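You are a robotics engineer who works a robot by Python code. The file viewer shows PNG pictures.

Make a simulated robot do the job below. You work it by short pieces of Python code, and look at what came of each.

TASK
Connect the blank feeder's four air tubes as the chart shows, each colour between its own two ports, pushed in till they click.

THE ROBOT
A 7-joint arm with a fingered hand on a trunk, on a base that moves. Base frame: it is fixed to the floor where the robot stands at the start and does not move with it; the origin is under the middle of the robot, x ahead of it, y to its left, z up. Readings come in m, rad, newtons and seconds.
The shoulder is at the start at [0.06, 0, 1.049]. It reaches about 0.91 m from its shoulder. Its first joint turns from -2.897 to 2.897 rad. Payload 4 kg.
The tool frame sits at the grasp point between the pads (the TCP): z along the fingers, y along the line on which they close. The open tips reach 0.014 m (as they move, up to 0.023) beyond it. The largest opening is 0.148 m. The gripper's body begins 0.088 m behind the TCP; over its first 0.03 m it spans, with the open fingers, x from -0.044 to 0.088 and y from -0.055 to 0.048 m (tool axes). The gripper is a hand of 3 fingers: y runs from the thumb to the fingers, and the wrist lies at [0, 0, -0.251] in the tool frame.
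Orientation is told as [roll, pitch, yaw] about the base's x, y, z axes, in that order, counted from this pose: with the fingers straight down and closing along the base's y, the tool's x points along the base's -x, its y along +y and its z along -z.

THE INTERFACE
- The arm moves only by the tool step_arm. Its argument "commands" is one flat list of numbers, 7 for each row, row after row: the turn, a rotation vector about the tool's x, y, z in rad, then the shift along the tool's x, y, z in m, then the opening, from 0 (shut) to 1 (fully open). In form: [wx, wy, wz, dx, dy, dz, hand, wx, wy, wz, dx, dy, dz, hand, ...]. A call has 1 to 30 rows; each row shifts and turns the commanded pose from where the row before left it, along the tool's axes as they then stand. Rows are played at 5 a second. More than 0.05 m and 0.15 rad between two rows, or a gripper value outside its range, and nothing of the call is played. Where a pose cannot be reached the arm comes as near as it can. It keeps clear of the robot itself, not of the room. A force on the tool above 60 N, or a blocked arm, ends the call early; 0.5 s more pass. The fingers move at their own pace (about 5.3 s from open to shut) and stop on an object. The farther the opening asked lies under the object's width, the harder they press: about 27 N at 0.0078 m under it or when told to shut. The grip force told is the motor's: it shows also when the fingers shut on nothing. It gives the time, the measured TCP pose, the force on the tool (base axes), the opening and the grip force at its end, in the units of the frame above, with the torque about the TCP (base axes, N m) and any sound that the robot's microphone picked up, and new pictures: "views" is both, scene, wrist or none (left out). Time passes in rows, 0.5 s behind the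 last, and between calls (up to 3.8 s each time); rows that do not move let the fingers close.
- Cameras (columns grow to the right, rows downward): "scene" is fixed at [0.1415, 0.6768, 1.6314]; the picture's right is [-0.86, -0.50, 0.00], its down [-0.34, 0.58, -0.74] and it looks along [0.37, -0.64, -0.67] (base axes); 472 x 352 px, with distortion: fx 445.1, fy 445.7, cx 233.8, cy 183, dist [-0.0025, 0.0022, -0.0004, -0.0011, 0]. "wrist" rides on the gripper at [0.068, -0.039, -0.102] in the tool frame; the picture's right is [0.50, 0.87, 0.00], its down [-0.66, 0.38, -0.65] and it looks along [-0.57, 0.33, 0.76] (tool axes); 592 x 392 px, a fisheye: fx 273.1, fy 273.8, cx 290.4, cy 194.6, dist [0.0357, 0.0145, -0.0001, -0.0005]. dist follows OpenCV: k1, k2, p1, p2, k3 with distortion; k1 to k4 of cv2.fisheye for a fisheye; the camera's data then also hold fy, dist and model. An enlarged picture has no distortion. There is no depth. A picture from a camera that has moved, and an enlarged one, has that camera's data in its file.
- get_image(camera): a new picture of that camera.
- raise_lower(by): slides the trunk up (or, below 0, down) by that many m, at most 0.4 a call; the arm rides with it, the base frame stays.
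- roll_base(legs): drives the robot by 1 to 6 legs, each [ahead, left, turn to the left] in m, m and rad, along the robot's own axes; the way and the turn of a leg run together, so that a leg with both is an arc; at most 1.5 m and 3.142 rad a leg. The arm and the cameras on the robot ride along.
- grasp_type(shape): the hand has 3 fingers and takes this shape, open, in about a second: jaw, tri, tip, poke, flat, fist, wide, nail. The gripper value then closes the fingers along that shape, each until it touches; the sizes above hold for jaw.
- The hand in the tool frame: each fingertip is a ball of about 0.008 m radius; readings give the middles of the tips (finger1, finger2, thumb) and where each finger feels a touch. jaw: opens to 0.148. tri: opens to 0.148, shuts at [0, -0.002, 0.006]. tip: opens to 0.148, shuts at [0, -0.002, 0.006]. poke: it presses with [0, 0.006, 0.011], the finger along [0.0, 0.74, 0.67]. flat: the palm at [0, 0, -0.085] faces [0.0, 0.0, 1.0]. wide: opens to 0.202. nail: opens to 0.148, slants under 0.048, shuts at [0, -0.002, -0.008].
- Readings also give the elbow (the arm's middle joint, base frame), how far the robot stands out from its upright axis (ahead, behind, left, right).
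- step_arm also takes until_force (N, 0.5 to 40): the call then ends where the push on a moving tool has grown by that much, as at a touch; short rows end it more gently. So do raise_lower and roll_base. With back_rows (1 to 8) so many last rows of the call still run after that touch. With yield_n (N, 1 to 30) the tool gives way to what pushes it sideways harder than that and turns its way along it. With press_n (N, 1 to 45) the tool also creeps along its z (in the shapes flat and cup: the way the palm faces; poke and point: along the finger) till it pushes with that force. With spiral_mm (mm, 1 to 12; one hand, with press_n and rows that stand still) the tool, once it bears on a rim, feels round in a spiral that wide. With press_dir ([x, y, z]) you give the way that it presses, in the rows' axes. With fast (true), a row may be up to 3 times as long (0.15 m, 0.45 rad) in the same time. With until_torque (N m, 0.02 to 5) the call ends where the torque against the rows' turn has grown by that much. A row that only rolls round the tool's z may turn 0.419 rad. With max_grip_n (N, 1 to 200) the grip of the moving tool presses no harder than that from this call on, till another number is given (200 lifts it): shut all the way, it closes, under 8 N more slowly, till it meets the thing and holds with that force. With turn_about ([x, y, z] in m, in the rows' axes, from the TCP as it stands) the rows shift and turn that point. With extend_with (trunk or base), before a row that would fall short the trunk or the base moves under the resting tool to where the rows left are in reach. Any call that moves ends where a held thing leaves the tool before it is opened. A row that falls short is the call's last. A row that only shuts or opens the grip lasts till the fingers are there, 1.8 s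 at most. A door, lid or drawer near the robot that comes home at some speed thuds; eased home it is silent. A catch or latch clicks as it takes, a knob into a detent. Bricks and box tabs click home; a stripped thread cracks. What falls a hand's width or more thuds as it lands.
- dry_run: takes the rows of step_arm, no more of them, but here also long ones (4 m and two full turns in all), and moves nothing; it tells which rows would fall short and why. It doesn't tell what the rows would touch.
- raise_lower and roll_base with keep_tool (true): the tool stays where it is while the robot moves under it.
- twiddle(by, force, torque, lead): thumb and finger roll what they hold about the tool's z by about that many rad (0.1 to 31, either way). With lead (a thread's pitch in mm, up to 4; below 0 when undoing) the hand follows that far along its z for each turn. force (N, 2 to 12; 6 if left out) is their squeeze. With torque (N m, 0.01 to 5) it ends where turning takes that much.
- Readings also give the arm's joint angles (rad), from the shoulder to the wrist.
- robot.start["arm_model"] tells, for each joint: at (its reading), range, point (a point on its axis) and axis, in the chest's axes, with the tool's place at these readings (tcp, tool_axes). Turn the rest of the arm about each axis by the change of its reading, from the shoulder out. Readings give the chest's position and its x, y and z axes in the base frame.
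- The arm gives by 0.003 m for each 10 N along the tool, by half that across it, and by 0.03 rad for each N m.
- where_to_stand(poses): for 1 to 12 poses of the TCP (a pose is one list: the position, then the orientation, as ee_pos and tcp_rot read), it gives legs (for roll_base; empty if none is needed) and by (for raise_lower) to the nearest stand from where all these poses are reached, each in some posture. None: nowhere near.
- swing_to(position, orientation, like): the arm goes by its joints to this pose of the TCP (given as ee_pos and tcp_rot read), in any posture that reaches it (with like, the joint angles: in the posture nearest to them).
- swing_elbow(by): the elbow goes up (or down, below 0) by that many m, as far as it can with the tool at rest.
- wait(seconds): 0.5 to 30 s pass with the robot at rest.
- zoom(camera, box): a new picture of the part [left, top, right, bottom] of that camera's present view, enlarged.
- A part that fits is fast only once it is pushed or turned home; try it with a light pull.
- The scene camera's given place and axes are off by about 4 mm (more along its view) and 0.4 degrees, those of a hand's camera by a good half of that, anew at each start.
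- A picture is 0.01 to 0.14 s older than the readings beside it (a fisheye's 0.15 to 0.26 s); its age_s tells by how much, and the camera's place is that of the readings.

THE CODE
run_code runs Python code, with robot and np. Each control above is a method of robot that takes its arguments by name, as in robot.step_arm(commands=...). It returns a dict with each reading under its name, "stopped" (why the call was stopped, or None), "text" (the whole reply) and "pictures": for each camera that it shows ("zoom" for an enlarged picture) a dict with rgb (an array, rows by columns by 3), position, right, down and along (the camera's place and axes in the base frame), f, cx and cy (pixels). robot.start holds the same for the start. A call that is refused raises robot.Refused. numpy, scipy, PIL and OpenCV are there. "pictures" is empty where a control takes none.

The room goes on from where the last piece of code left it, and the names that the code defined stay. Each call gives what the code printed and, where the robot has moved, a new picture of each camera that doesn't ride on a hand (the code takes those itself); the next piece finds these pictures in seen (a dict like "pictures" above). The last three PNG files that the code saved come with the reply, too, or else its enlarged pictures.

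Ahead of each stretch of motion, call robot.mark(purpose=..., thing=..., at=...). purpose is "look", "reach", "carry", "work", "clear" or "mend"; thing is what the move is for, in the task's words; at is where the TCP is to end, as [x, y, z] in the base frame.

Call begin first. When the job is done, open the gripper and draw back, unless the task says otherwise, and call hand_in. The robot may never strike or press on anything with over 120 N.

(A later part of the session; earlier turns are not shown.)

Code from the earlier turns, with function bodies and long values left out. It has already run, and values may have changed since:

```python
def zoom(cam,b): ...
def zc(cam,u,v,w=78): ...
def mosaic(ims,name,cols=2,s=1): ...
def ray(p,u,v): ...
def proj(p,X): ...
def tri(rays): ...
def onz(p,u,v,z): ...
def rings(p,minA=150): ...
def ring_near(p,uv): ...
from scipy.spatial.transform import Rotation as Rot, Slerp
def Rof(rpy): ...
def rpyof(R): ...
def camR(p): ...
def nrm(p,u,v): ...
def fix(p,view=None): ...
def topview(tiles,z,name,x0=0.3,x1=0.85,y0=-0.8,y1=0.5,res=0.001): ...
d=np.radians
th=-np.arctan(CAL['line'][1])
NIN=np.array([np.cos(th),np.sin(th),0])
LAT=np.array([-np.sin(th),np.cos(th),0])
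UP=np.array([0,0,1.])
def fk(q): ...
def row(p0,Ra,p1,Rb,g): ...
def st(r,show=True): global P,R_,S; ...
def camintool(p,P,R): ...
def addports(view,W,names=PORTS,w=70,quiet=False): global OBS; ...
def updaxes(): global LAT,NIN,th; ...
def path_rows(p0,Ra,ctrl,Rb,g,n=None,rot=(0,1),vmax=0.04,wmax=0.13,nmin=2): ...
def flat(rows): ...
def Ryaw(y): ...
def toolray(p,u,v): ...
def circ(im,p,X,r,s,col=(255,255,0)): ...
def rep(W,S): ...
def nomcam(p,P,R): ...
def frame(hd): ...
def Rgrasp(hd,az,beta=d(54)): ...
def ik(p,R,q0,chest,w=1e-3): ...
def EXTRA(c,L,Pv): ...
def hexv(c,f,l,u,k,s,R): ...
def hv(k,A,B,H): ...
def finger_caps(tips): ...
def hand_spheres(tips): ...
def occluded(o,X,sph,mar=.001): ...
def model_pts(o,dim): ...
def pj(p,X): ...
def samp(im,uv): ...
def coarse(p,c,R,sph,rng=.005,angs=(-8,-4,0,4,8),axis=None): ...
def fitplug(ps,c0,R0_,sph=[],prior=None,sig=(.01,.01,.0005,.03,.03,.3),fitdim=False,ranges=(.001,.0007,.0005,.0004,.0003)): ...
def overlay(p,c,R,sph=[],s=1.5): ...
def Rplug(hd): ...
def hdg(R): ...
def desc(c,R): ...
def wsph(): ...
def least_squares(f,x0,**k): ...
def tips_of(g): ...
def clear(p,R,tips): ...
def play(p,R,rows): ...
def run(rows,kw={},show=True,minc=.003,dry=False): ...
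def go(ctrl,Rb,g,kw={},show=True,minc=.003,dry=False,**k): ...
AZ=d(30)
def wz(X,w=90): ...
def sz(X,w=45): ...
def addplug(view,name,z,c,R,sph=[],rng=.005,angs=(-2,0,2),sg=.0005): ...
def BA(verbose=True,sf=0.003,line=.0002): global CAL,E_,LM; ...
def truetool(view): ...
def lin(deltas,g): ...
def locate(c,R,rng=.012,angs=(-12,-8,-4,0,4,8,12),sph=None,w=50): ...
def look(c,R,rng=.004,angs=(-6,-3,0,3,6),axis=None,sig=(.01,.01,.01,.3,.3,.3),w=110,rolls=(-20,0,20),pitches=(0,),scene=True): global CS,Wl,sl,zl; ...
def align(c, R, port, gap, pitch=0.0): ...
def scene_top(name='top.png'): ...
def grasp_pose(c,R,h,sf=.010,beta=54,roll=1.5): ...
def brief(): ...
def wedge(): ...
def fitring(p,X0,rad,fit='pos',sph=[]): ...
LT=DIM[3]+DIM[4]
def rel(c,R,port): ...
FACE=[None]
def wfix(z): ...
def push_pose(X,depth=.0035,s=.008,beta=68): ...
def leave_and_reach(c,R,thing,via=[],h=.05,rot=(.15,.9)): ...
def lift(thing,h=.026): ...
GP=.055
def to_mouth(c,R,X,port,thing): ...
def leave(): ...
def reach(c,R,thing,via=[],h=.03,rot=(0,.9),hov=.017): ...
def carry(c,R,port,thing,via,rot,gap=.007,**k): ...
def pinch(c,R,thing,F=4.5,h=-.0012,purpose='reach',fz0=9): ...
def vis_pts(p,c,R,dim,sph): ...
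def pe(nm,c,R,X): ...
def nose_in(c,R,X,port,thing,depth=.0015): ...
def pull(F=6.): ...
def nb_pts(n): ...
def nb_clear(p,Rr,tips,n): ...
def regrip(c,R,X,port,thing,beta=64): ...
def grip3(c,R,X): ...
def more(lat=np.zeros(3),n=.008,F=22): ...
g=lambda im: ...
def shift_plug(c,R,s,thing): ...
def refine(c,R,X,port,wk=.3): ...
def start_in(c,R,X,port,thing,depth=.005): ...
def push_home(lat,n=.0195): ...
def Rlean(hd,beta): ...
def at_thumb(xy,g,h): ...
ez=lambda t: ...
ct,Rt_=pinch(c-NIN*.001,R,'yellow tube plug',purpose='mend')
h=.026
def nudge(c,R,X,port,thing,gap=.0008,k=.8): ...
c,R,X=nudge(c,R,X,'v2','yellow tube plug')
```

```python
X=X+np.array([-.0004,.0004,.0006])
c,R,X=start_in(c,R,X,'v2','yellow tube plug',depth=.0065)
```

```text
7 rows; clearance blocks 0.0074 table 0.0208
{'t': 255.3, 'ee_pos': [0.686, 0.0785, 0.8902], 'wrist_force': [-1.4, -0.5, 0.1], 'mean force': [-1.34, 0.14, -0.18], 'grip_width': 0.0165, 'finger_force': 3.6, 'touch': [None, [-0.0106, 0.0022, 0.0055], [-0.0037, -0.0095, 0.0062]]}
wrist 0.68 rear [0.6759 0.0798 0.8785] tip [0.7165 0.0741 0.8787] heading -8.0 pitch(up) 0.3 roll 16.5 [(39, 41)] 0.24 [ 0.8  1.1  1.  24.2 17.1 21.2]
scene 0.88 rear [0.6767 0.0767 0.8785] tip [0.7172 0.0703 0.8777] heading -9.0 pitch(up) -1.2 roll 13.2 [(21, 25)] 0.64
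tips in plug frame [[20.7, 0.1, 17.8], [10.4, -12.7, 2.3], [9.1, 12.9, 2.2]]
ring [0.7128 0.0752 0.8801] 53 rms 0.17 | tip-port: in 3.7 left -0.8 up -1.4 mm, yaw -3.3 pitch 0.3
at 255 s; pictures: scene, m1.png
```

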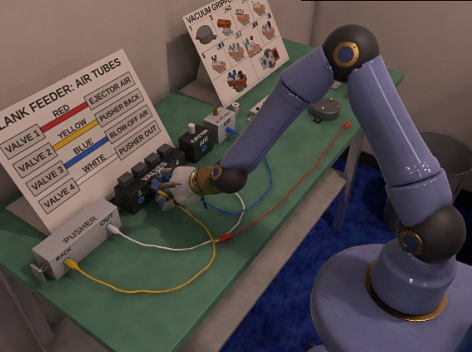

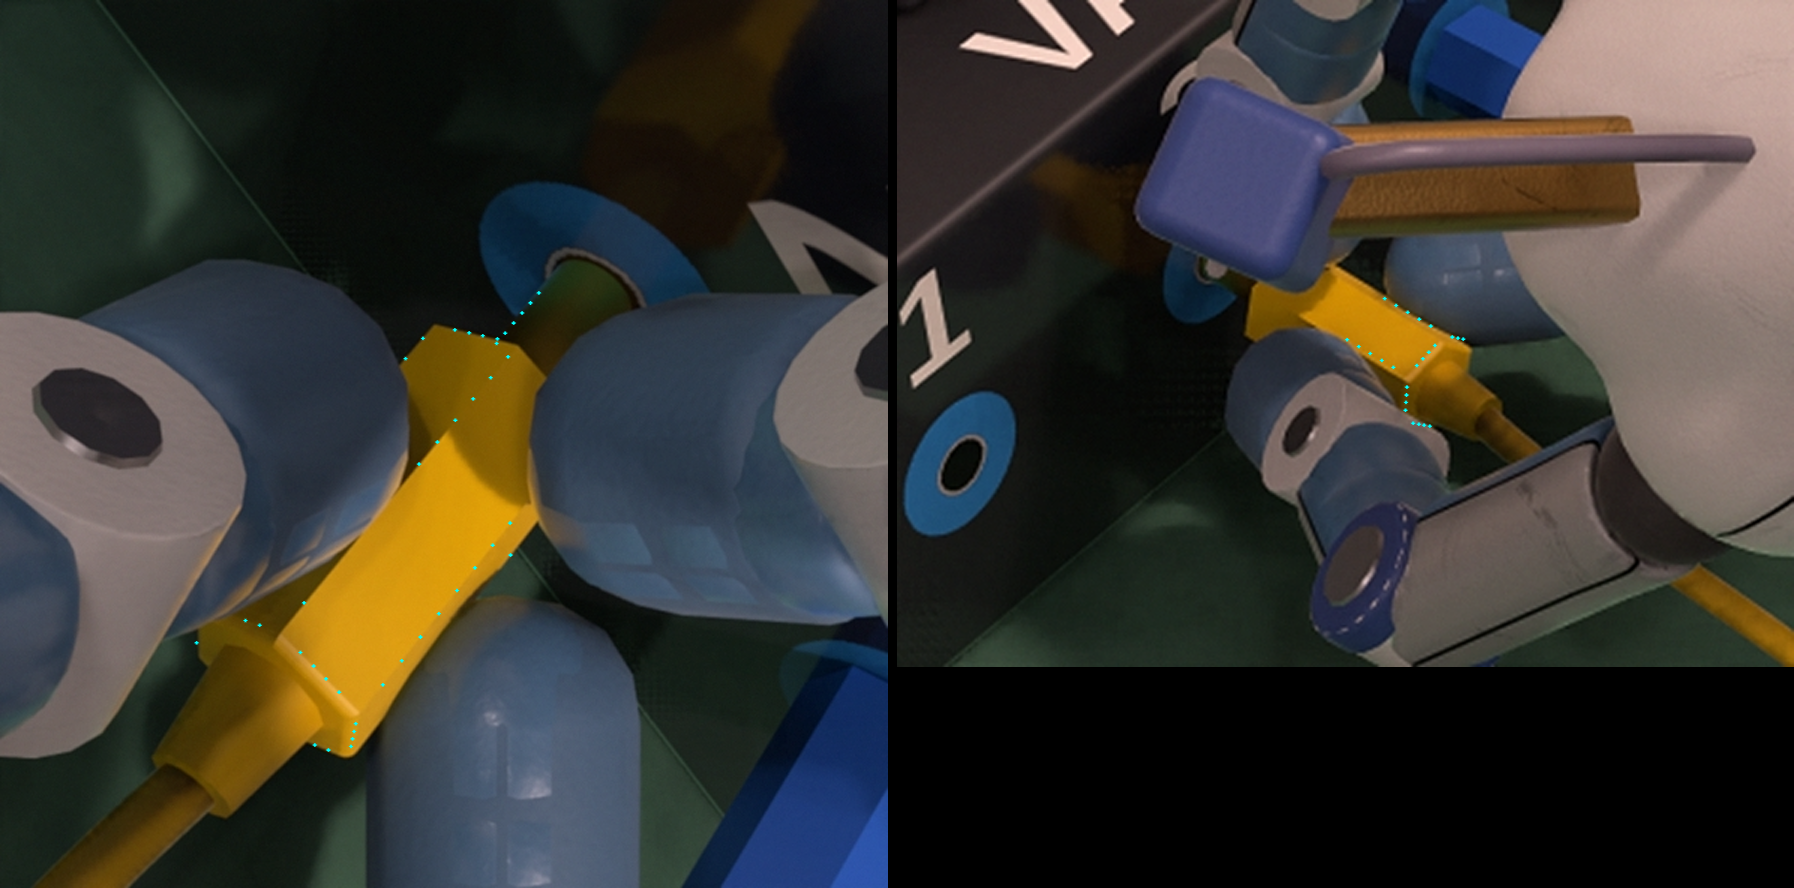

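```python
def regrip(c,R,X,port,thing,beta=64,g=.18):
    Rg=Rgrasp(th,AZ,d(beta)); t=np.array(tips_of(.16)); mid=(t[1]+t[2])/2
    m0=P+R_@mid
    rear=X-NIN*(LT-.0033)-UP*.0042; m=rear+NIN*.004-UP*.005; m=m+LAT*.6*((m0-m)@LAT)
    tg=m-Rg@mid
    robot.mark(purpose='work',thing=thing,at=tg.tolist())
    rows=lin([[0,0,0],[0,0,0]],.155)+path_rows(P,R_,[tg],Rg,g,n=4)
    run(rows,dict(max_grip_n=18),show=False,minc=-.002); brief()
    c,R=look(rear,Rot.from_rotvec(-LAT*d(6)).as_matrix()@R,rolls=(0,)); return c,R,rel(c,R,port)
c,R,X=regrip(c,R,X,'v2','yellow tube plug')
```

```text
6 rows; clearance blocks 0.0027 table 0.0080
{'t': 257.6, 'ee_pos': [0.6781, 0.0794, 0.8838], 'wrist_force': [-0.3, 0.8, 0.5], 'grip_width': 0.0285, 'finger_force': 0.1}
wrist 0.87 rear [0.6762 0.0787 0.8759] tip [0.7168 0.075  0.8808] heading -5.1 pitch(up) 6.7 roll 15.2 [(84, 86)] 0.25 [ 0.5  0.6  0.5 10.4 10.2 13. ]
scene 0.74 rear [0.6768 0.0773 0.8759] tip [0.7173 0.0734 0.8807] heading -5.5 pitch(up) 6.6 roll 14.9 [(33, 33)] 0.39
tips in plug frame [[16.9, 0.0, 24.5], [2.1, -17.8, -3.1], [1.6, 19.9, -4.3]]
ring [0.7127 0.0756 0.881 ] 55 rms 0.19 | tip-port: in 4.1 left -0.3 up -0.3 mm, yaw -0.4 pitch 6.7
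at 258 s; pictures: scene, m1.png
```

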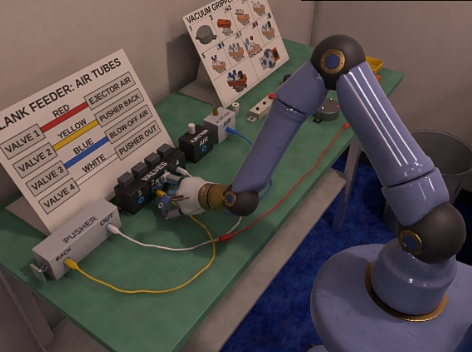

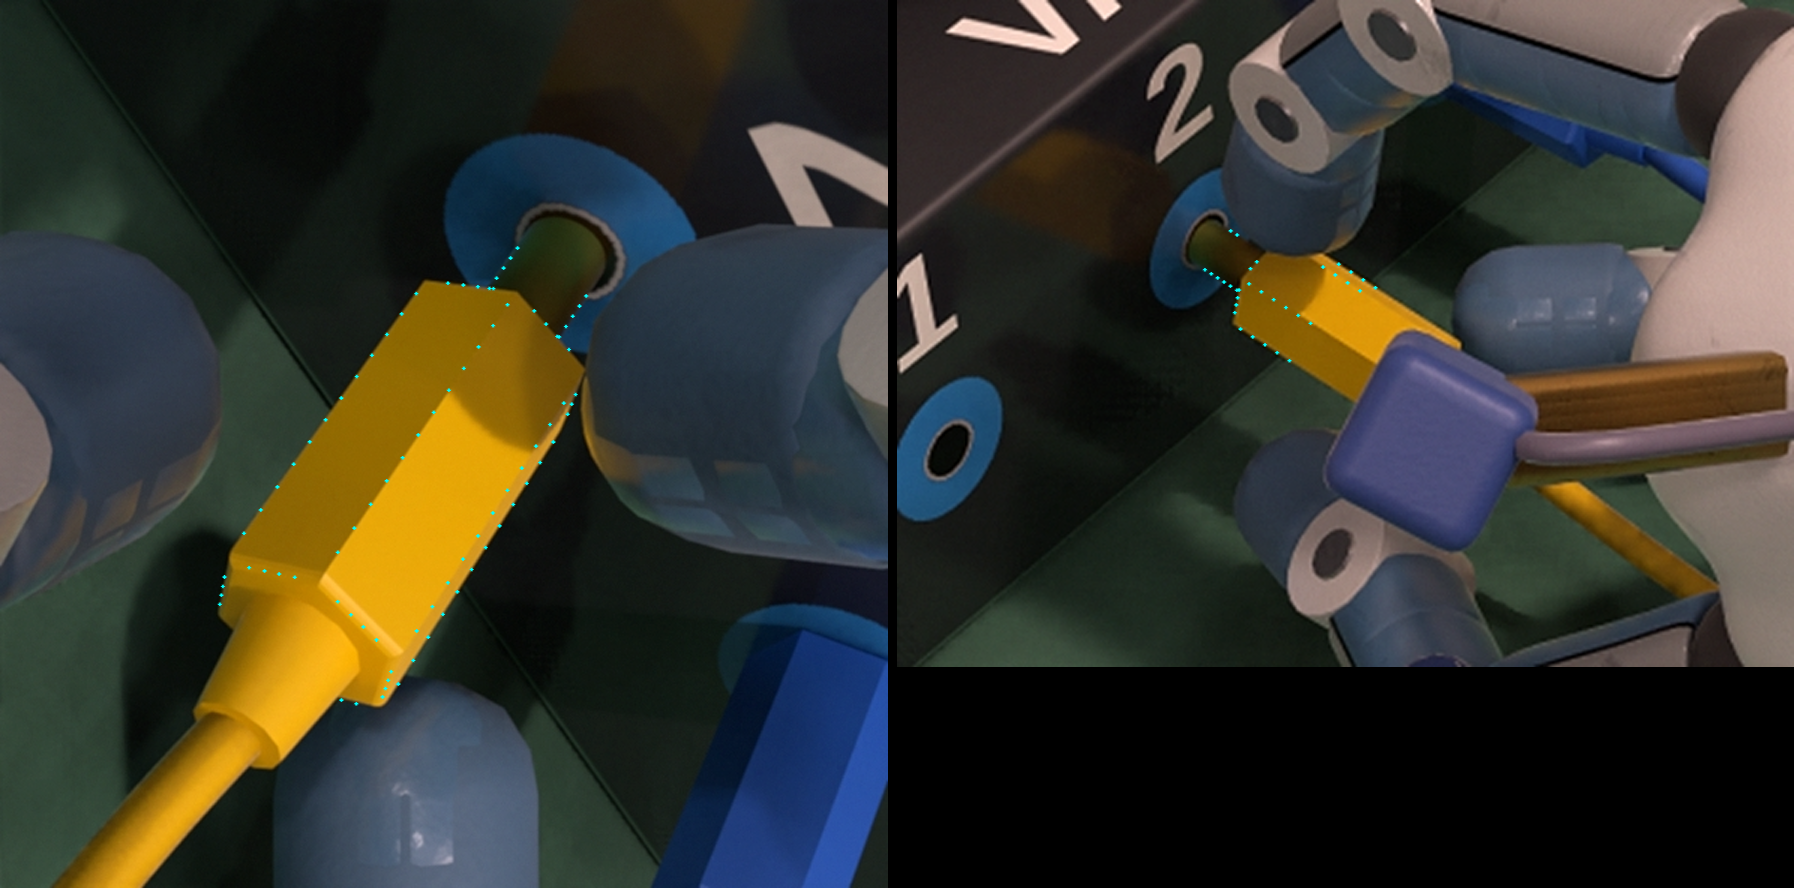

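```python
lat=grip3(c,R,X); print(lat)
ok=push_home(lat); print(ok)
FACE[0]=.027
c,R=look(X-NIN*.028,Rplug(th)@Rot.from_rotvec([d(13),0,0]).as_matrix(),rolls=(0,))
```

```text
centre by [ 0.0011 -0.0004 -0.0013]
5 rows; clearance blocks 0.0114 table 0.0082
{'t': 259.8, 'ee_pos': [0.6785, 0.0779, 0.8828], 'wrist_force': [-0.1, -1.0, 3.7], 'mean force': [-0.32, -0.16, 2.97], 'grip_width': 0.0102, 'finger_force': 18.0, 'touch': [[0.0079, 0.0054, 0.011], [-0.0071, 0.0052, 0.0043], [-0.0017, -0.0071, 0.0045]]}
[0.     0.     0.0033]
12 rows; clearance blocks -0.0034 table 0.0124
{'t': 262.5, 'ee_pos': [0.6921, 0.0782, 0.8856], 'wrist_force': [-15.8, -0.3, 1.5], 'grip_width': 0.0106, 'finger_force': 17.5, 'touch': [[0.0063, 0.0048, 0.0101], [-0.007, 0.0049, 0.0046], [-0.0007, -0.0066, 0.0051]], 'heard': 'snap'}
went 0.013529247220616865
True
wrist 0.94 rear [0.6878 0.0761 0.8806] tip [0.7287 0.074  0.8799] heading -3.0 pitch(up) -1.0 roll 9.3 [(27, 27)] 0.33 [ 1.5  1.5  1.2 30.3 14.3 19.9]
scene 0.87 rear [0.6881 0.0758 0.8807] tip [0.7289 0.0715 0.8797] heading -5.9 pitch(up) -1.4 roll 8.7 [(7, 7)] 0.07
tips in plug frame [[12.8, 3.1, 13.0], [5.1, -10.7, -2.3], [7.4, 12.1, -3.6]]
at 263 s; pictures: scene, m1.png
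```

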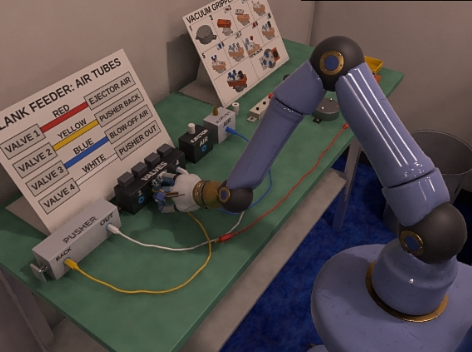

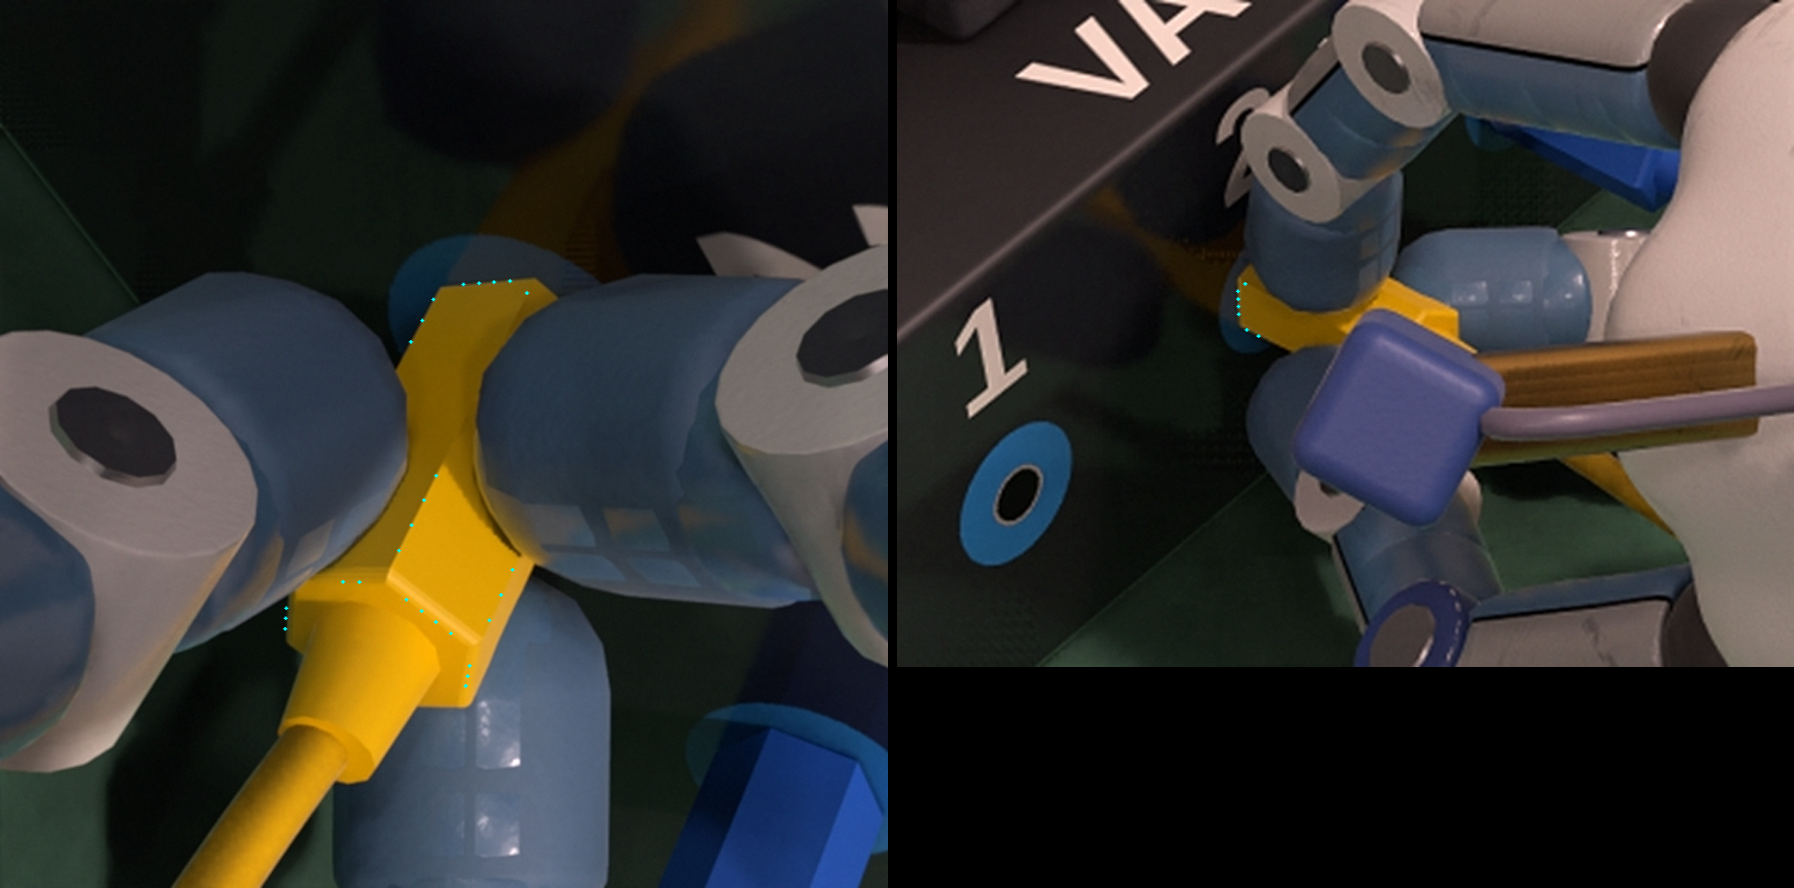

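```python
f=pull(6.); print(f)
if f<4.3 : f=pull(6.5); print(f)
FACE[0]=None
if f>4.3: leave()
scene_top()
cr,Rr=locate(np.array([.482,.093,CAL['zc']]),Rplug(d(62)),.015)
z1=sz(np.array([.48,.09,.855]),70); mosaic([z1['rgb']],'m1.png',1,2)
```

```text
5 rows; clearance blocks 0.0088 table 0.0138
{'t': 263.6, 'ee_pos': [0.6916, 0.0778, 0.8833], 'wrist_force': [8.1, -0.2, 0.8], 'mean force': [8.09, 0.23, 0.88], 'grip_width': 0.0101, 'finger_force': 17.6, 'touch': [[0.0074, 0.004, 0.0094], [-0.0079, 0.005, 0.0048], [-0.0007, -0.0073, 0.0048]]}
moved -0.0004654067056853364
8.043673095695738
6 rows; clearance blocks -0.0007 table 0.0089
{'t': 266.8, 'ee_pos': [0.6739, 0.0807, 0.9142], 'wrist_force': [-0.1, -0.9, -0.3], 'grip_width': 0.0278, 'finger_force': 0.1}
scene 0.58 rear [0.4848 0.093  0.8569] tip [0.5034 0.1294 0.8605] heading 63.0 pitch(up) 5.0 roll -3.3 [(110, 111)] 0.43
at 267 s; pictures: scene, top.png, m2.png, m1.png
```

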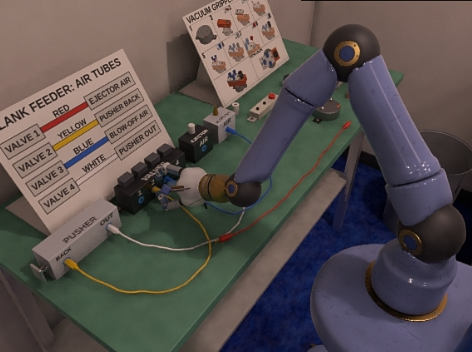

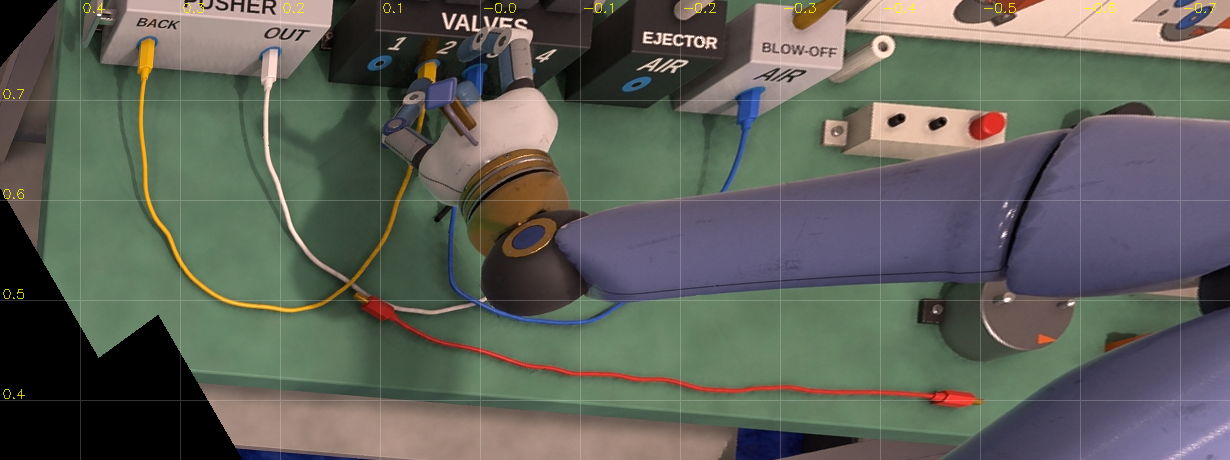

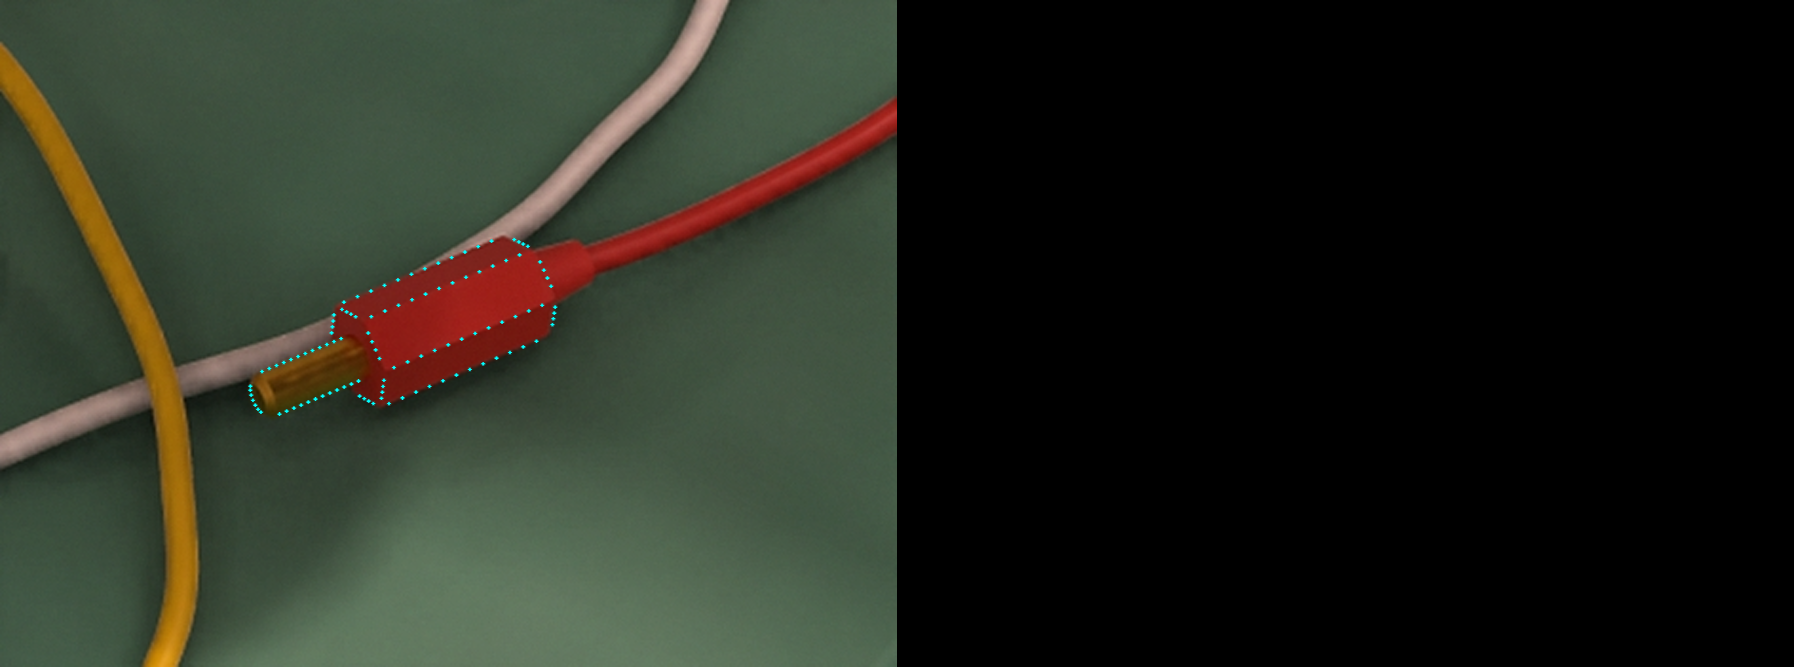

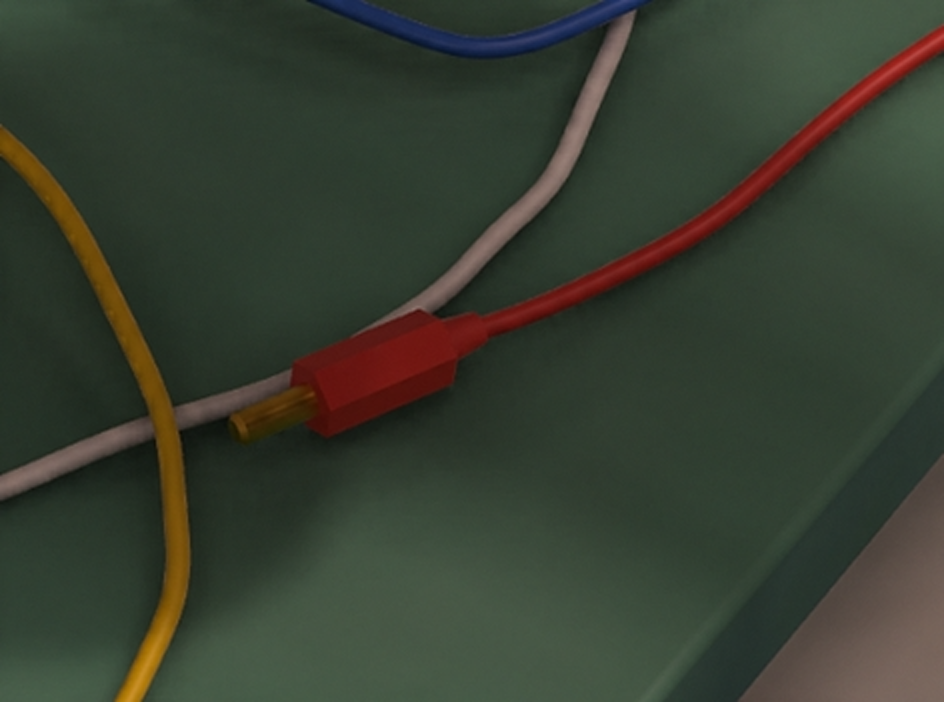

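```python
Rq=Rplug(d(72))
reach(cr,Rq,'red tube plug',via=[np.array([.60,.10,.935])],h=.02,rot=(0,.8),hov=.02)
c,R=look(cr,Rr,rng=.008,sig=(.01,.01,.003,.3,.05,.3),w=140)
```

```text
20 rows; clearance blocks 0.0236 table 0.0151
{'t': 271.0, 'ee_pos': [0.4915, 0.1018, 0.8885], 'wrist_force': [-0.3, 0.1, 0.6], 'grip_width': 0.0253, 'finger_force': 0.1}
[1.47, 1.431, 1.45, 2.217, -0.785, 0.663, 0.112]
wrist 0.87 rear [0.4869 0.0952 0.8547] tip [0.5054 0.1315 0.8587] heading 63.0 pitch(up) 5.6 roll -3.3 [(62, 62)] 0.46 [ 0.6  0.5  1.2 21.3 12.8  7.7]
scene 0.78 rear [0.485  0.0924 0.8562] tip [0.5037 0.1287 0.8595] heading 62.8 pitch(up) 4.5 roll -3.3 [(89, 89)] 0.59
tips in plug frame [[24.4, 1.0, 46.3], [8.7, -18.6, 20.9], [4.3, 16.1, 22.4]]
at 271 s; pictures: scene, m1.png
```

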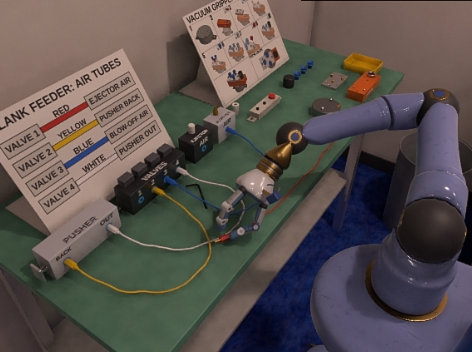

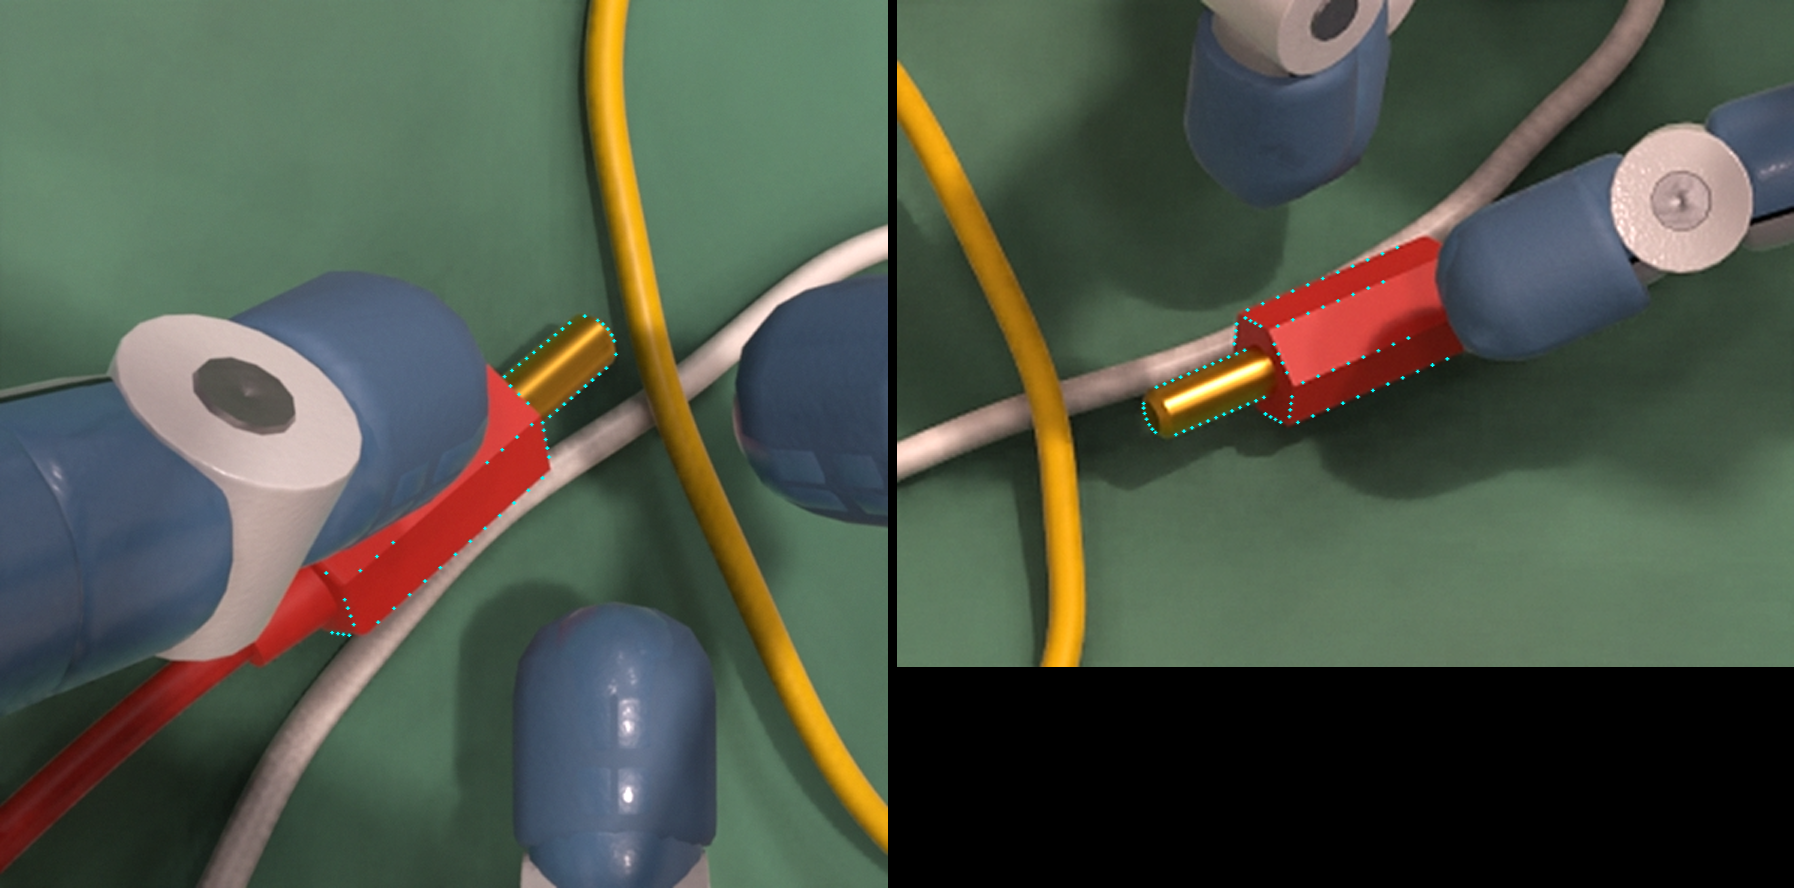

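```python
c0=c.copy(); c0[0]-=.0007
t1,Rg1=grasp_pose(c0+frame(d(63))[0]*.010-frame(d(72))[0]*.010,Rplug(d(72)),.0078)
ce=c0+np.array([-.041,.005,0]); t2,Rg2=grasp_pose(ce,Rplug(d(80)),.0075)
robot.mark(purpose='reach',thing='red tube plug',at=t2.tolist())
run(path_rows(P,R_,[t1],Rg1,.16,n=3)+path_rows(t1,Rg1,[t2],Rg2,.16,n=7),dict(max_grip_n=1),show=False); brief()
c,R=look(ce+[.004,0,.002],Rplug(d(82)),rng=.01,angs=(-20,-15,-10,-5,0,5,10,15),sig=(.01,.01,.003,.3,.02,.3),w=140); mosaic([Wl['rgb']],'w0.png',1,2)
```

```text
10 rows; clearance blocks 0.1806 table 0.0026
{'t': 273.3, 'ee_pos': [0.4445, 0.1076, 0.8758], 'wrist_force': [0.3, 0.2, 0.0], 'grip_width': 0.0253, 'finger_force': 0.1}
wrist 0.86 rear [0.4477 0.1023 0.8569] tip [0.4567 0.1423 0.8571] heading 77.4 pitch(up) 0.2 roll 15.0 [(93, 99)] 0.47 [ 0.4  0.4  0.6 11.8  7.5  6.4]
scene 0.75 rear [0.4478 0.1018 0.858 ] tip [0.4559 0.142  0.8581] heading 78.6 pitch(up) 0.2 roll 14.8 [(95, 95)] 0.59
tips in plug frame [[21.0, 4.5, 31.4], [3.6, -13.1, 6.5], [2.7, 21.8, 7.5]]
at 273 s; pictures: scene, m1.png, w0.png
```

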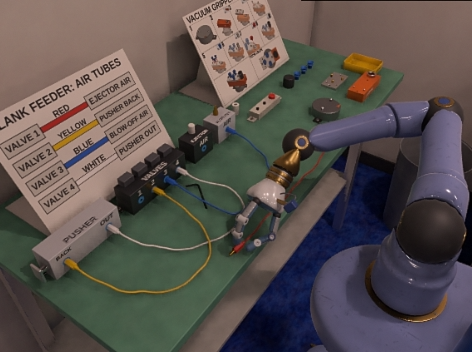

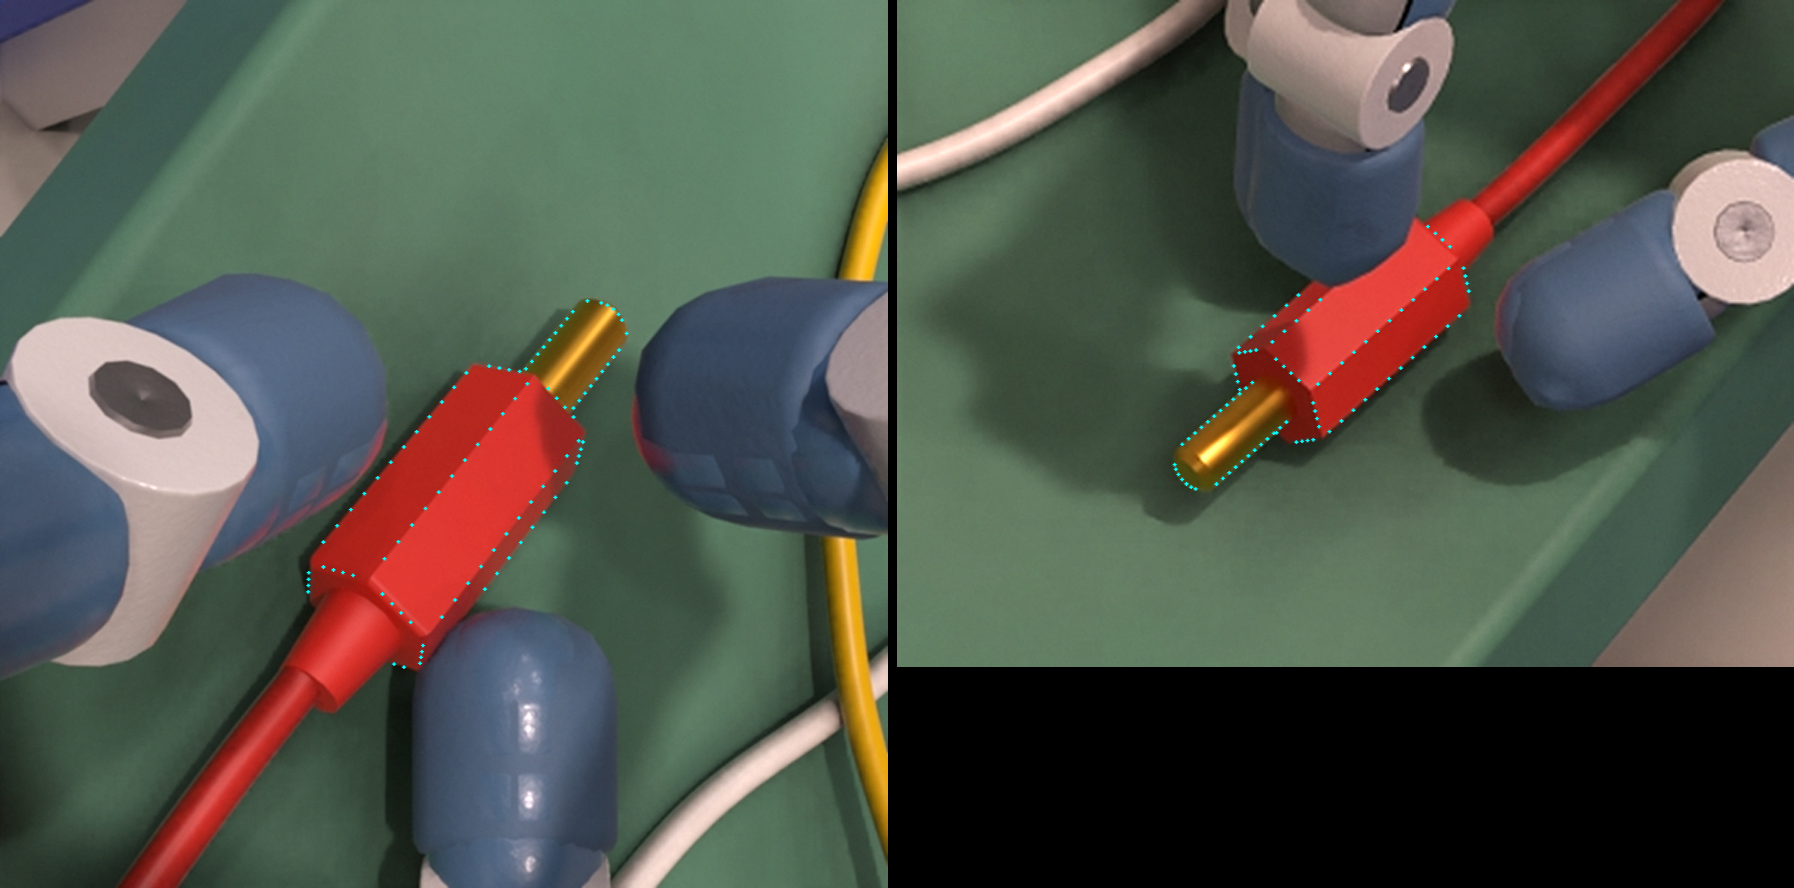

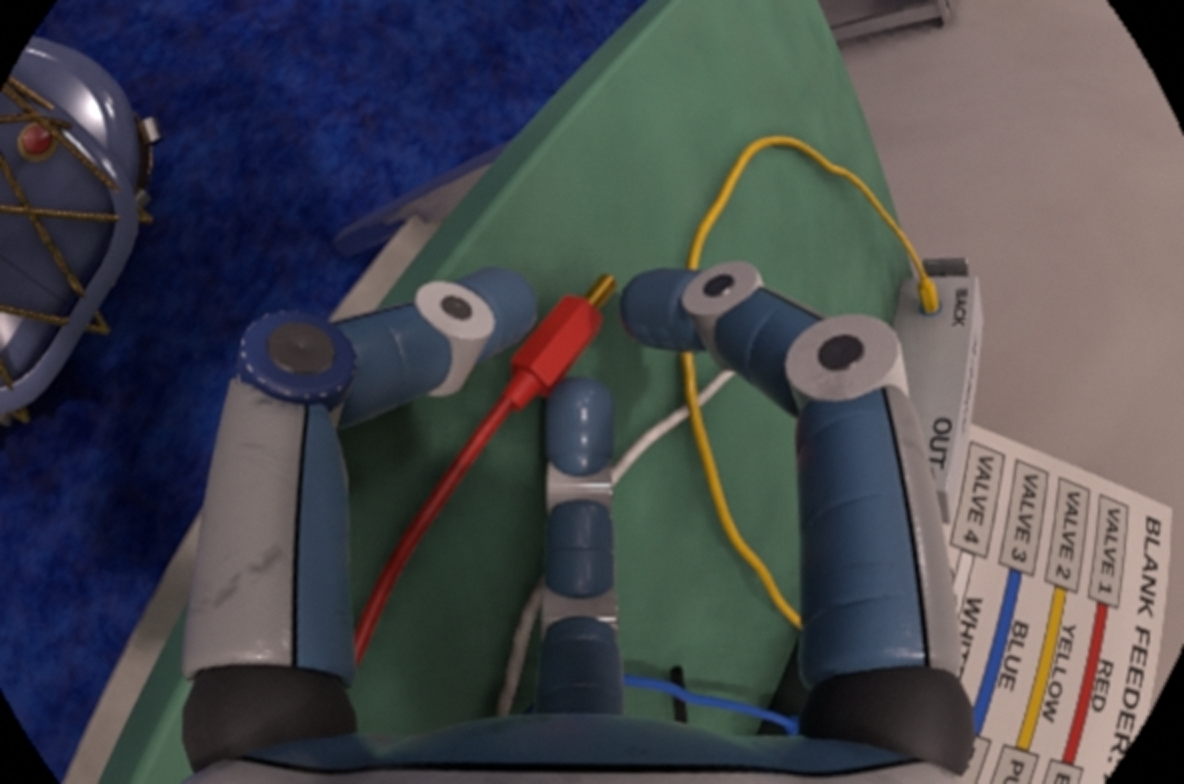

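```python
ct,Rt_=pinch(c,R,'red tube plug')
lift('red tube plug')
c,R=look(P+R_@ct,R_@Rt_)
```

```text
7 rows; clearance blocks 0.2169 table -0.0052
{'t': 274.8, 'ee_pos': [0.4482, 0.1115, 0.8681], 'wrist_force': [-1.1, -0.6, 6.3], 'mean force': [-1.37, -0.52, 6.58], 'grip_width': 0.0208, 'finger_force': 1.3, 'touch': [None, [-0.021, 0.0082, 0.0101], [-0.0051, -0.0179, 0.0149]]}
press more 0.000968
6 rows; clearance blocks 0.2193 table -0.0034
{'t': 276.2, 'ee_pos': [0.4498, 0.1135, 0.867], 'wrist_force': [-1.3, -0.6, 5.3], 'mean force': [-1.27, -0.69, 3.73], 'grip_width': 0.0178, 'finger_force': 4.4, 'touch': [None, [-0.0091, 0.0034, 0.0044], [-0.0039, -0.0131, 0.0098]]}
5 rows; clearance blocks 0.2185 table -0.0003
{'t': 277.7, 'ee_pos': [0.4505, 0.1132, 0.8912], 'wrist_force': [0.5, -0.2, -0.2], 'grip_width': 0.0169, 'finger_force': 3.3, 'touch': [None, [-0.0113, 0.0021, 0.0054], [-0.0038, -0.0103, 0.0058]]}
wedge half-angle 10.6
wrist 0.81 rear [0.4484 0.1033 0.8801] tip [0.4558 0.1437 0.8808] heading 79.6 pitch(up) 1.0 roll 33.8 [(62, 69)] 0.38 [ 0.6  1.   0.4 26.2  5.5 12.5]
scene 0.73 rear [0.4492 0.1022 0.8805] tip [0.4568 0.1425 0.8808] heading 79.4 pitch(up) 0.3 roll 32.6 [(77, 81)] 0.48
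tips in plug frame [[19.7, -1.7, 17.3], [10.0, -13.6, 1.8], [10.3, 13.3, 2.2]]
at 278 s; pictures: scene, m1.png
```

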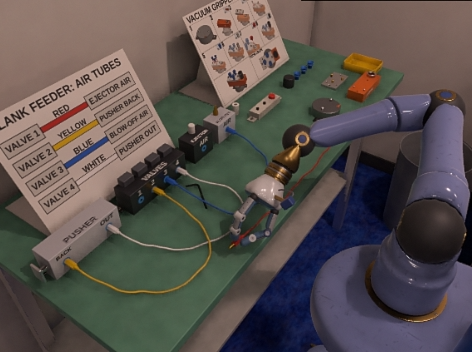

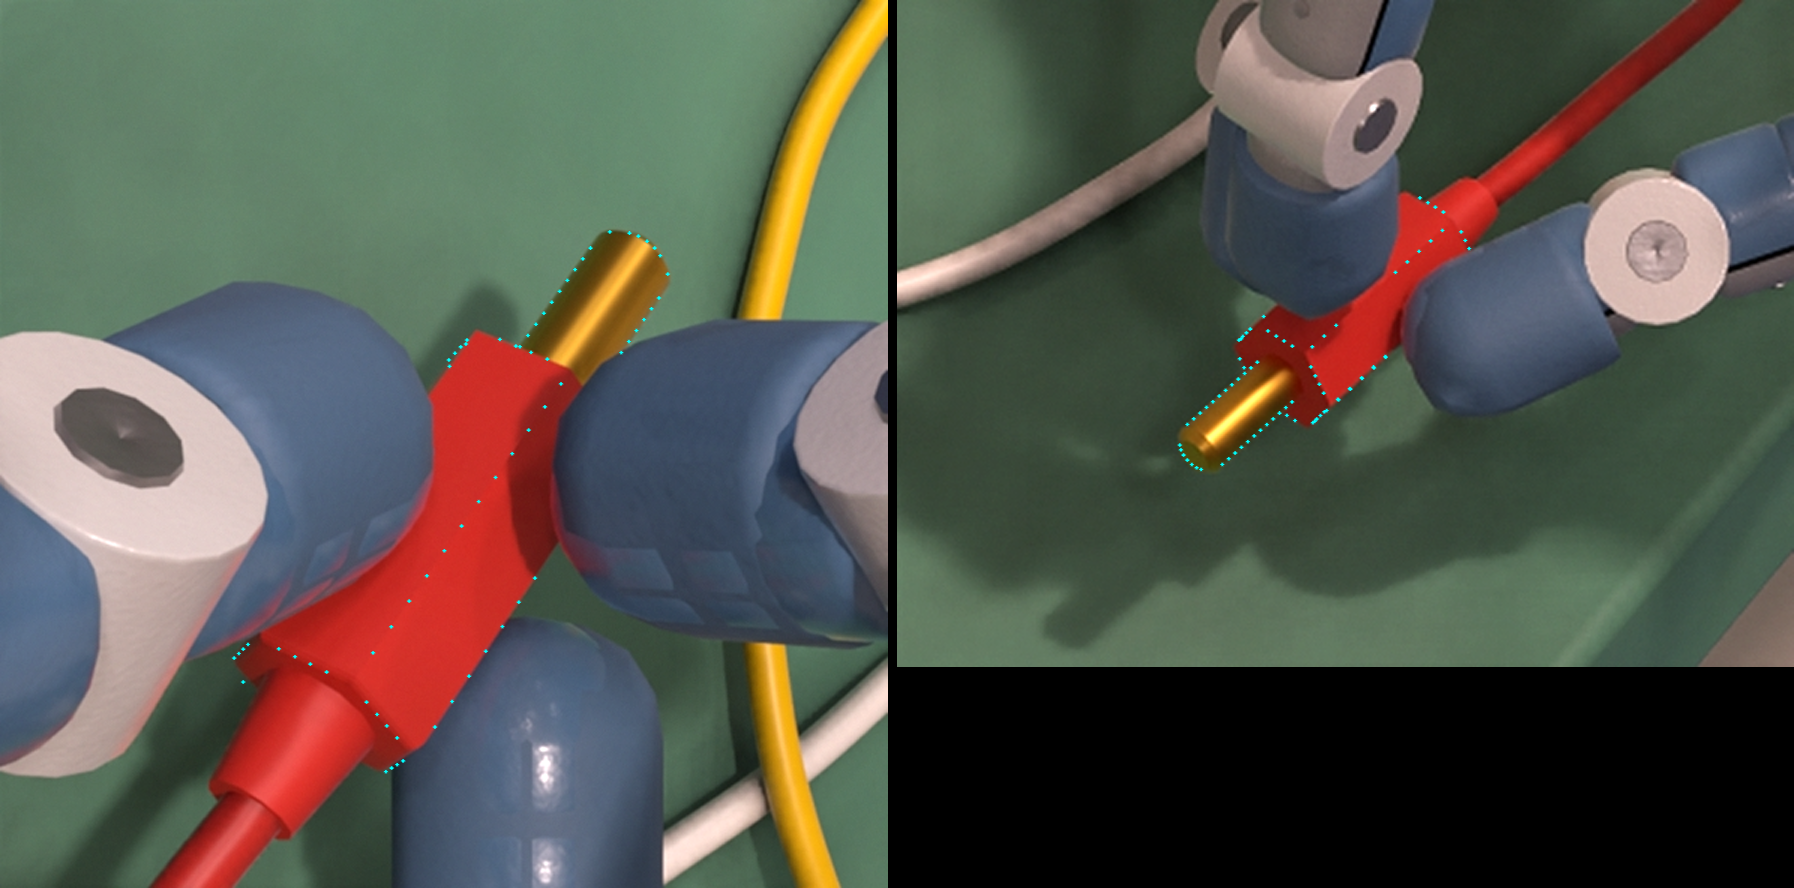

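```python
c,R,X=carry(c,R,'v1','red tube plug',lambda tg:[np.array([.485,.17,.912]),np.array([.575,.24,.915]),np.array([.64,.145,.905])],(.15,1),gap=.005,vmax=.02)
c,R=refine(c,R,X,'v1')
```

```text
28 rows; clearance blocks 0.0168 table 0.0207
{'t': 283.6, 'ee_pos': [0.6815, 0.1221, 0.8922], 'wrist_force': [-0.6, -0.3, 0.9], 'grip_width': 0.0137, 'finger_force': 3.1, 'touch': [None, [-0.0095, 0.0018, 0.0064], [-0.0046, -0.0102, 0.0074]]}
wedge half-angle 14.5
[0.023, 0.592, 0.307, 2.094, 0.709, -0.585, 0.524]
wrist 0.83 rear [0.6725 0.1222 0.8805] tip [0.7134 0.1199 0.8808] heading -3.2 pitch(up) 0.4 roll 30.3 [(65, 67)] 0.27 [ 0.5  0.9  0.4 14.9  5.4 11.3]
scene 0.85 rear [0.6731 0.1205 0.8804] tip [0.7138 0.116  0.8812] heading -6.3 pitch(up) 1.1 roll 29.3 [(22, 22)] 0.62
tips in plug frame [[18.0, -0.9, 16.3], [9.0, -12.5, 2.7], [9.8, 13.4, 2.7]]
ring [0.718  0.121  0.8809] 102 rms 0.34 | tip-port: in -4.4 left -1.4 up -0.1 mm, yaw 1.5 pitch 0.4
  pinch-centred: in -4.8 left -0.9 up 0.7, yaw 1.5 pitch 0.4
  stereo [(66, 68), (27, 30)] rms 0.62: in -4.8 left -1.2 up 0.3, yaw 1.3 pitch -0.2
  USED: in -4.5 left -1.3 up 0.1, yaw 1.5 pitch 0.4
at 284 s; pictures: scene, w0.png, top.png, m1.png
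```

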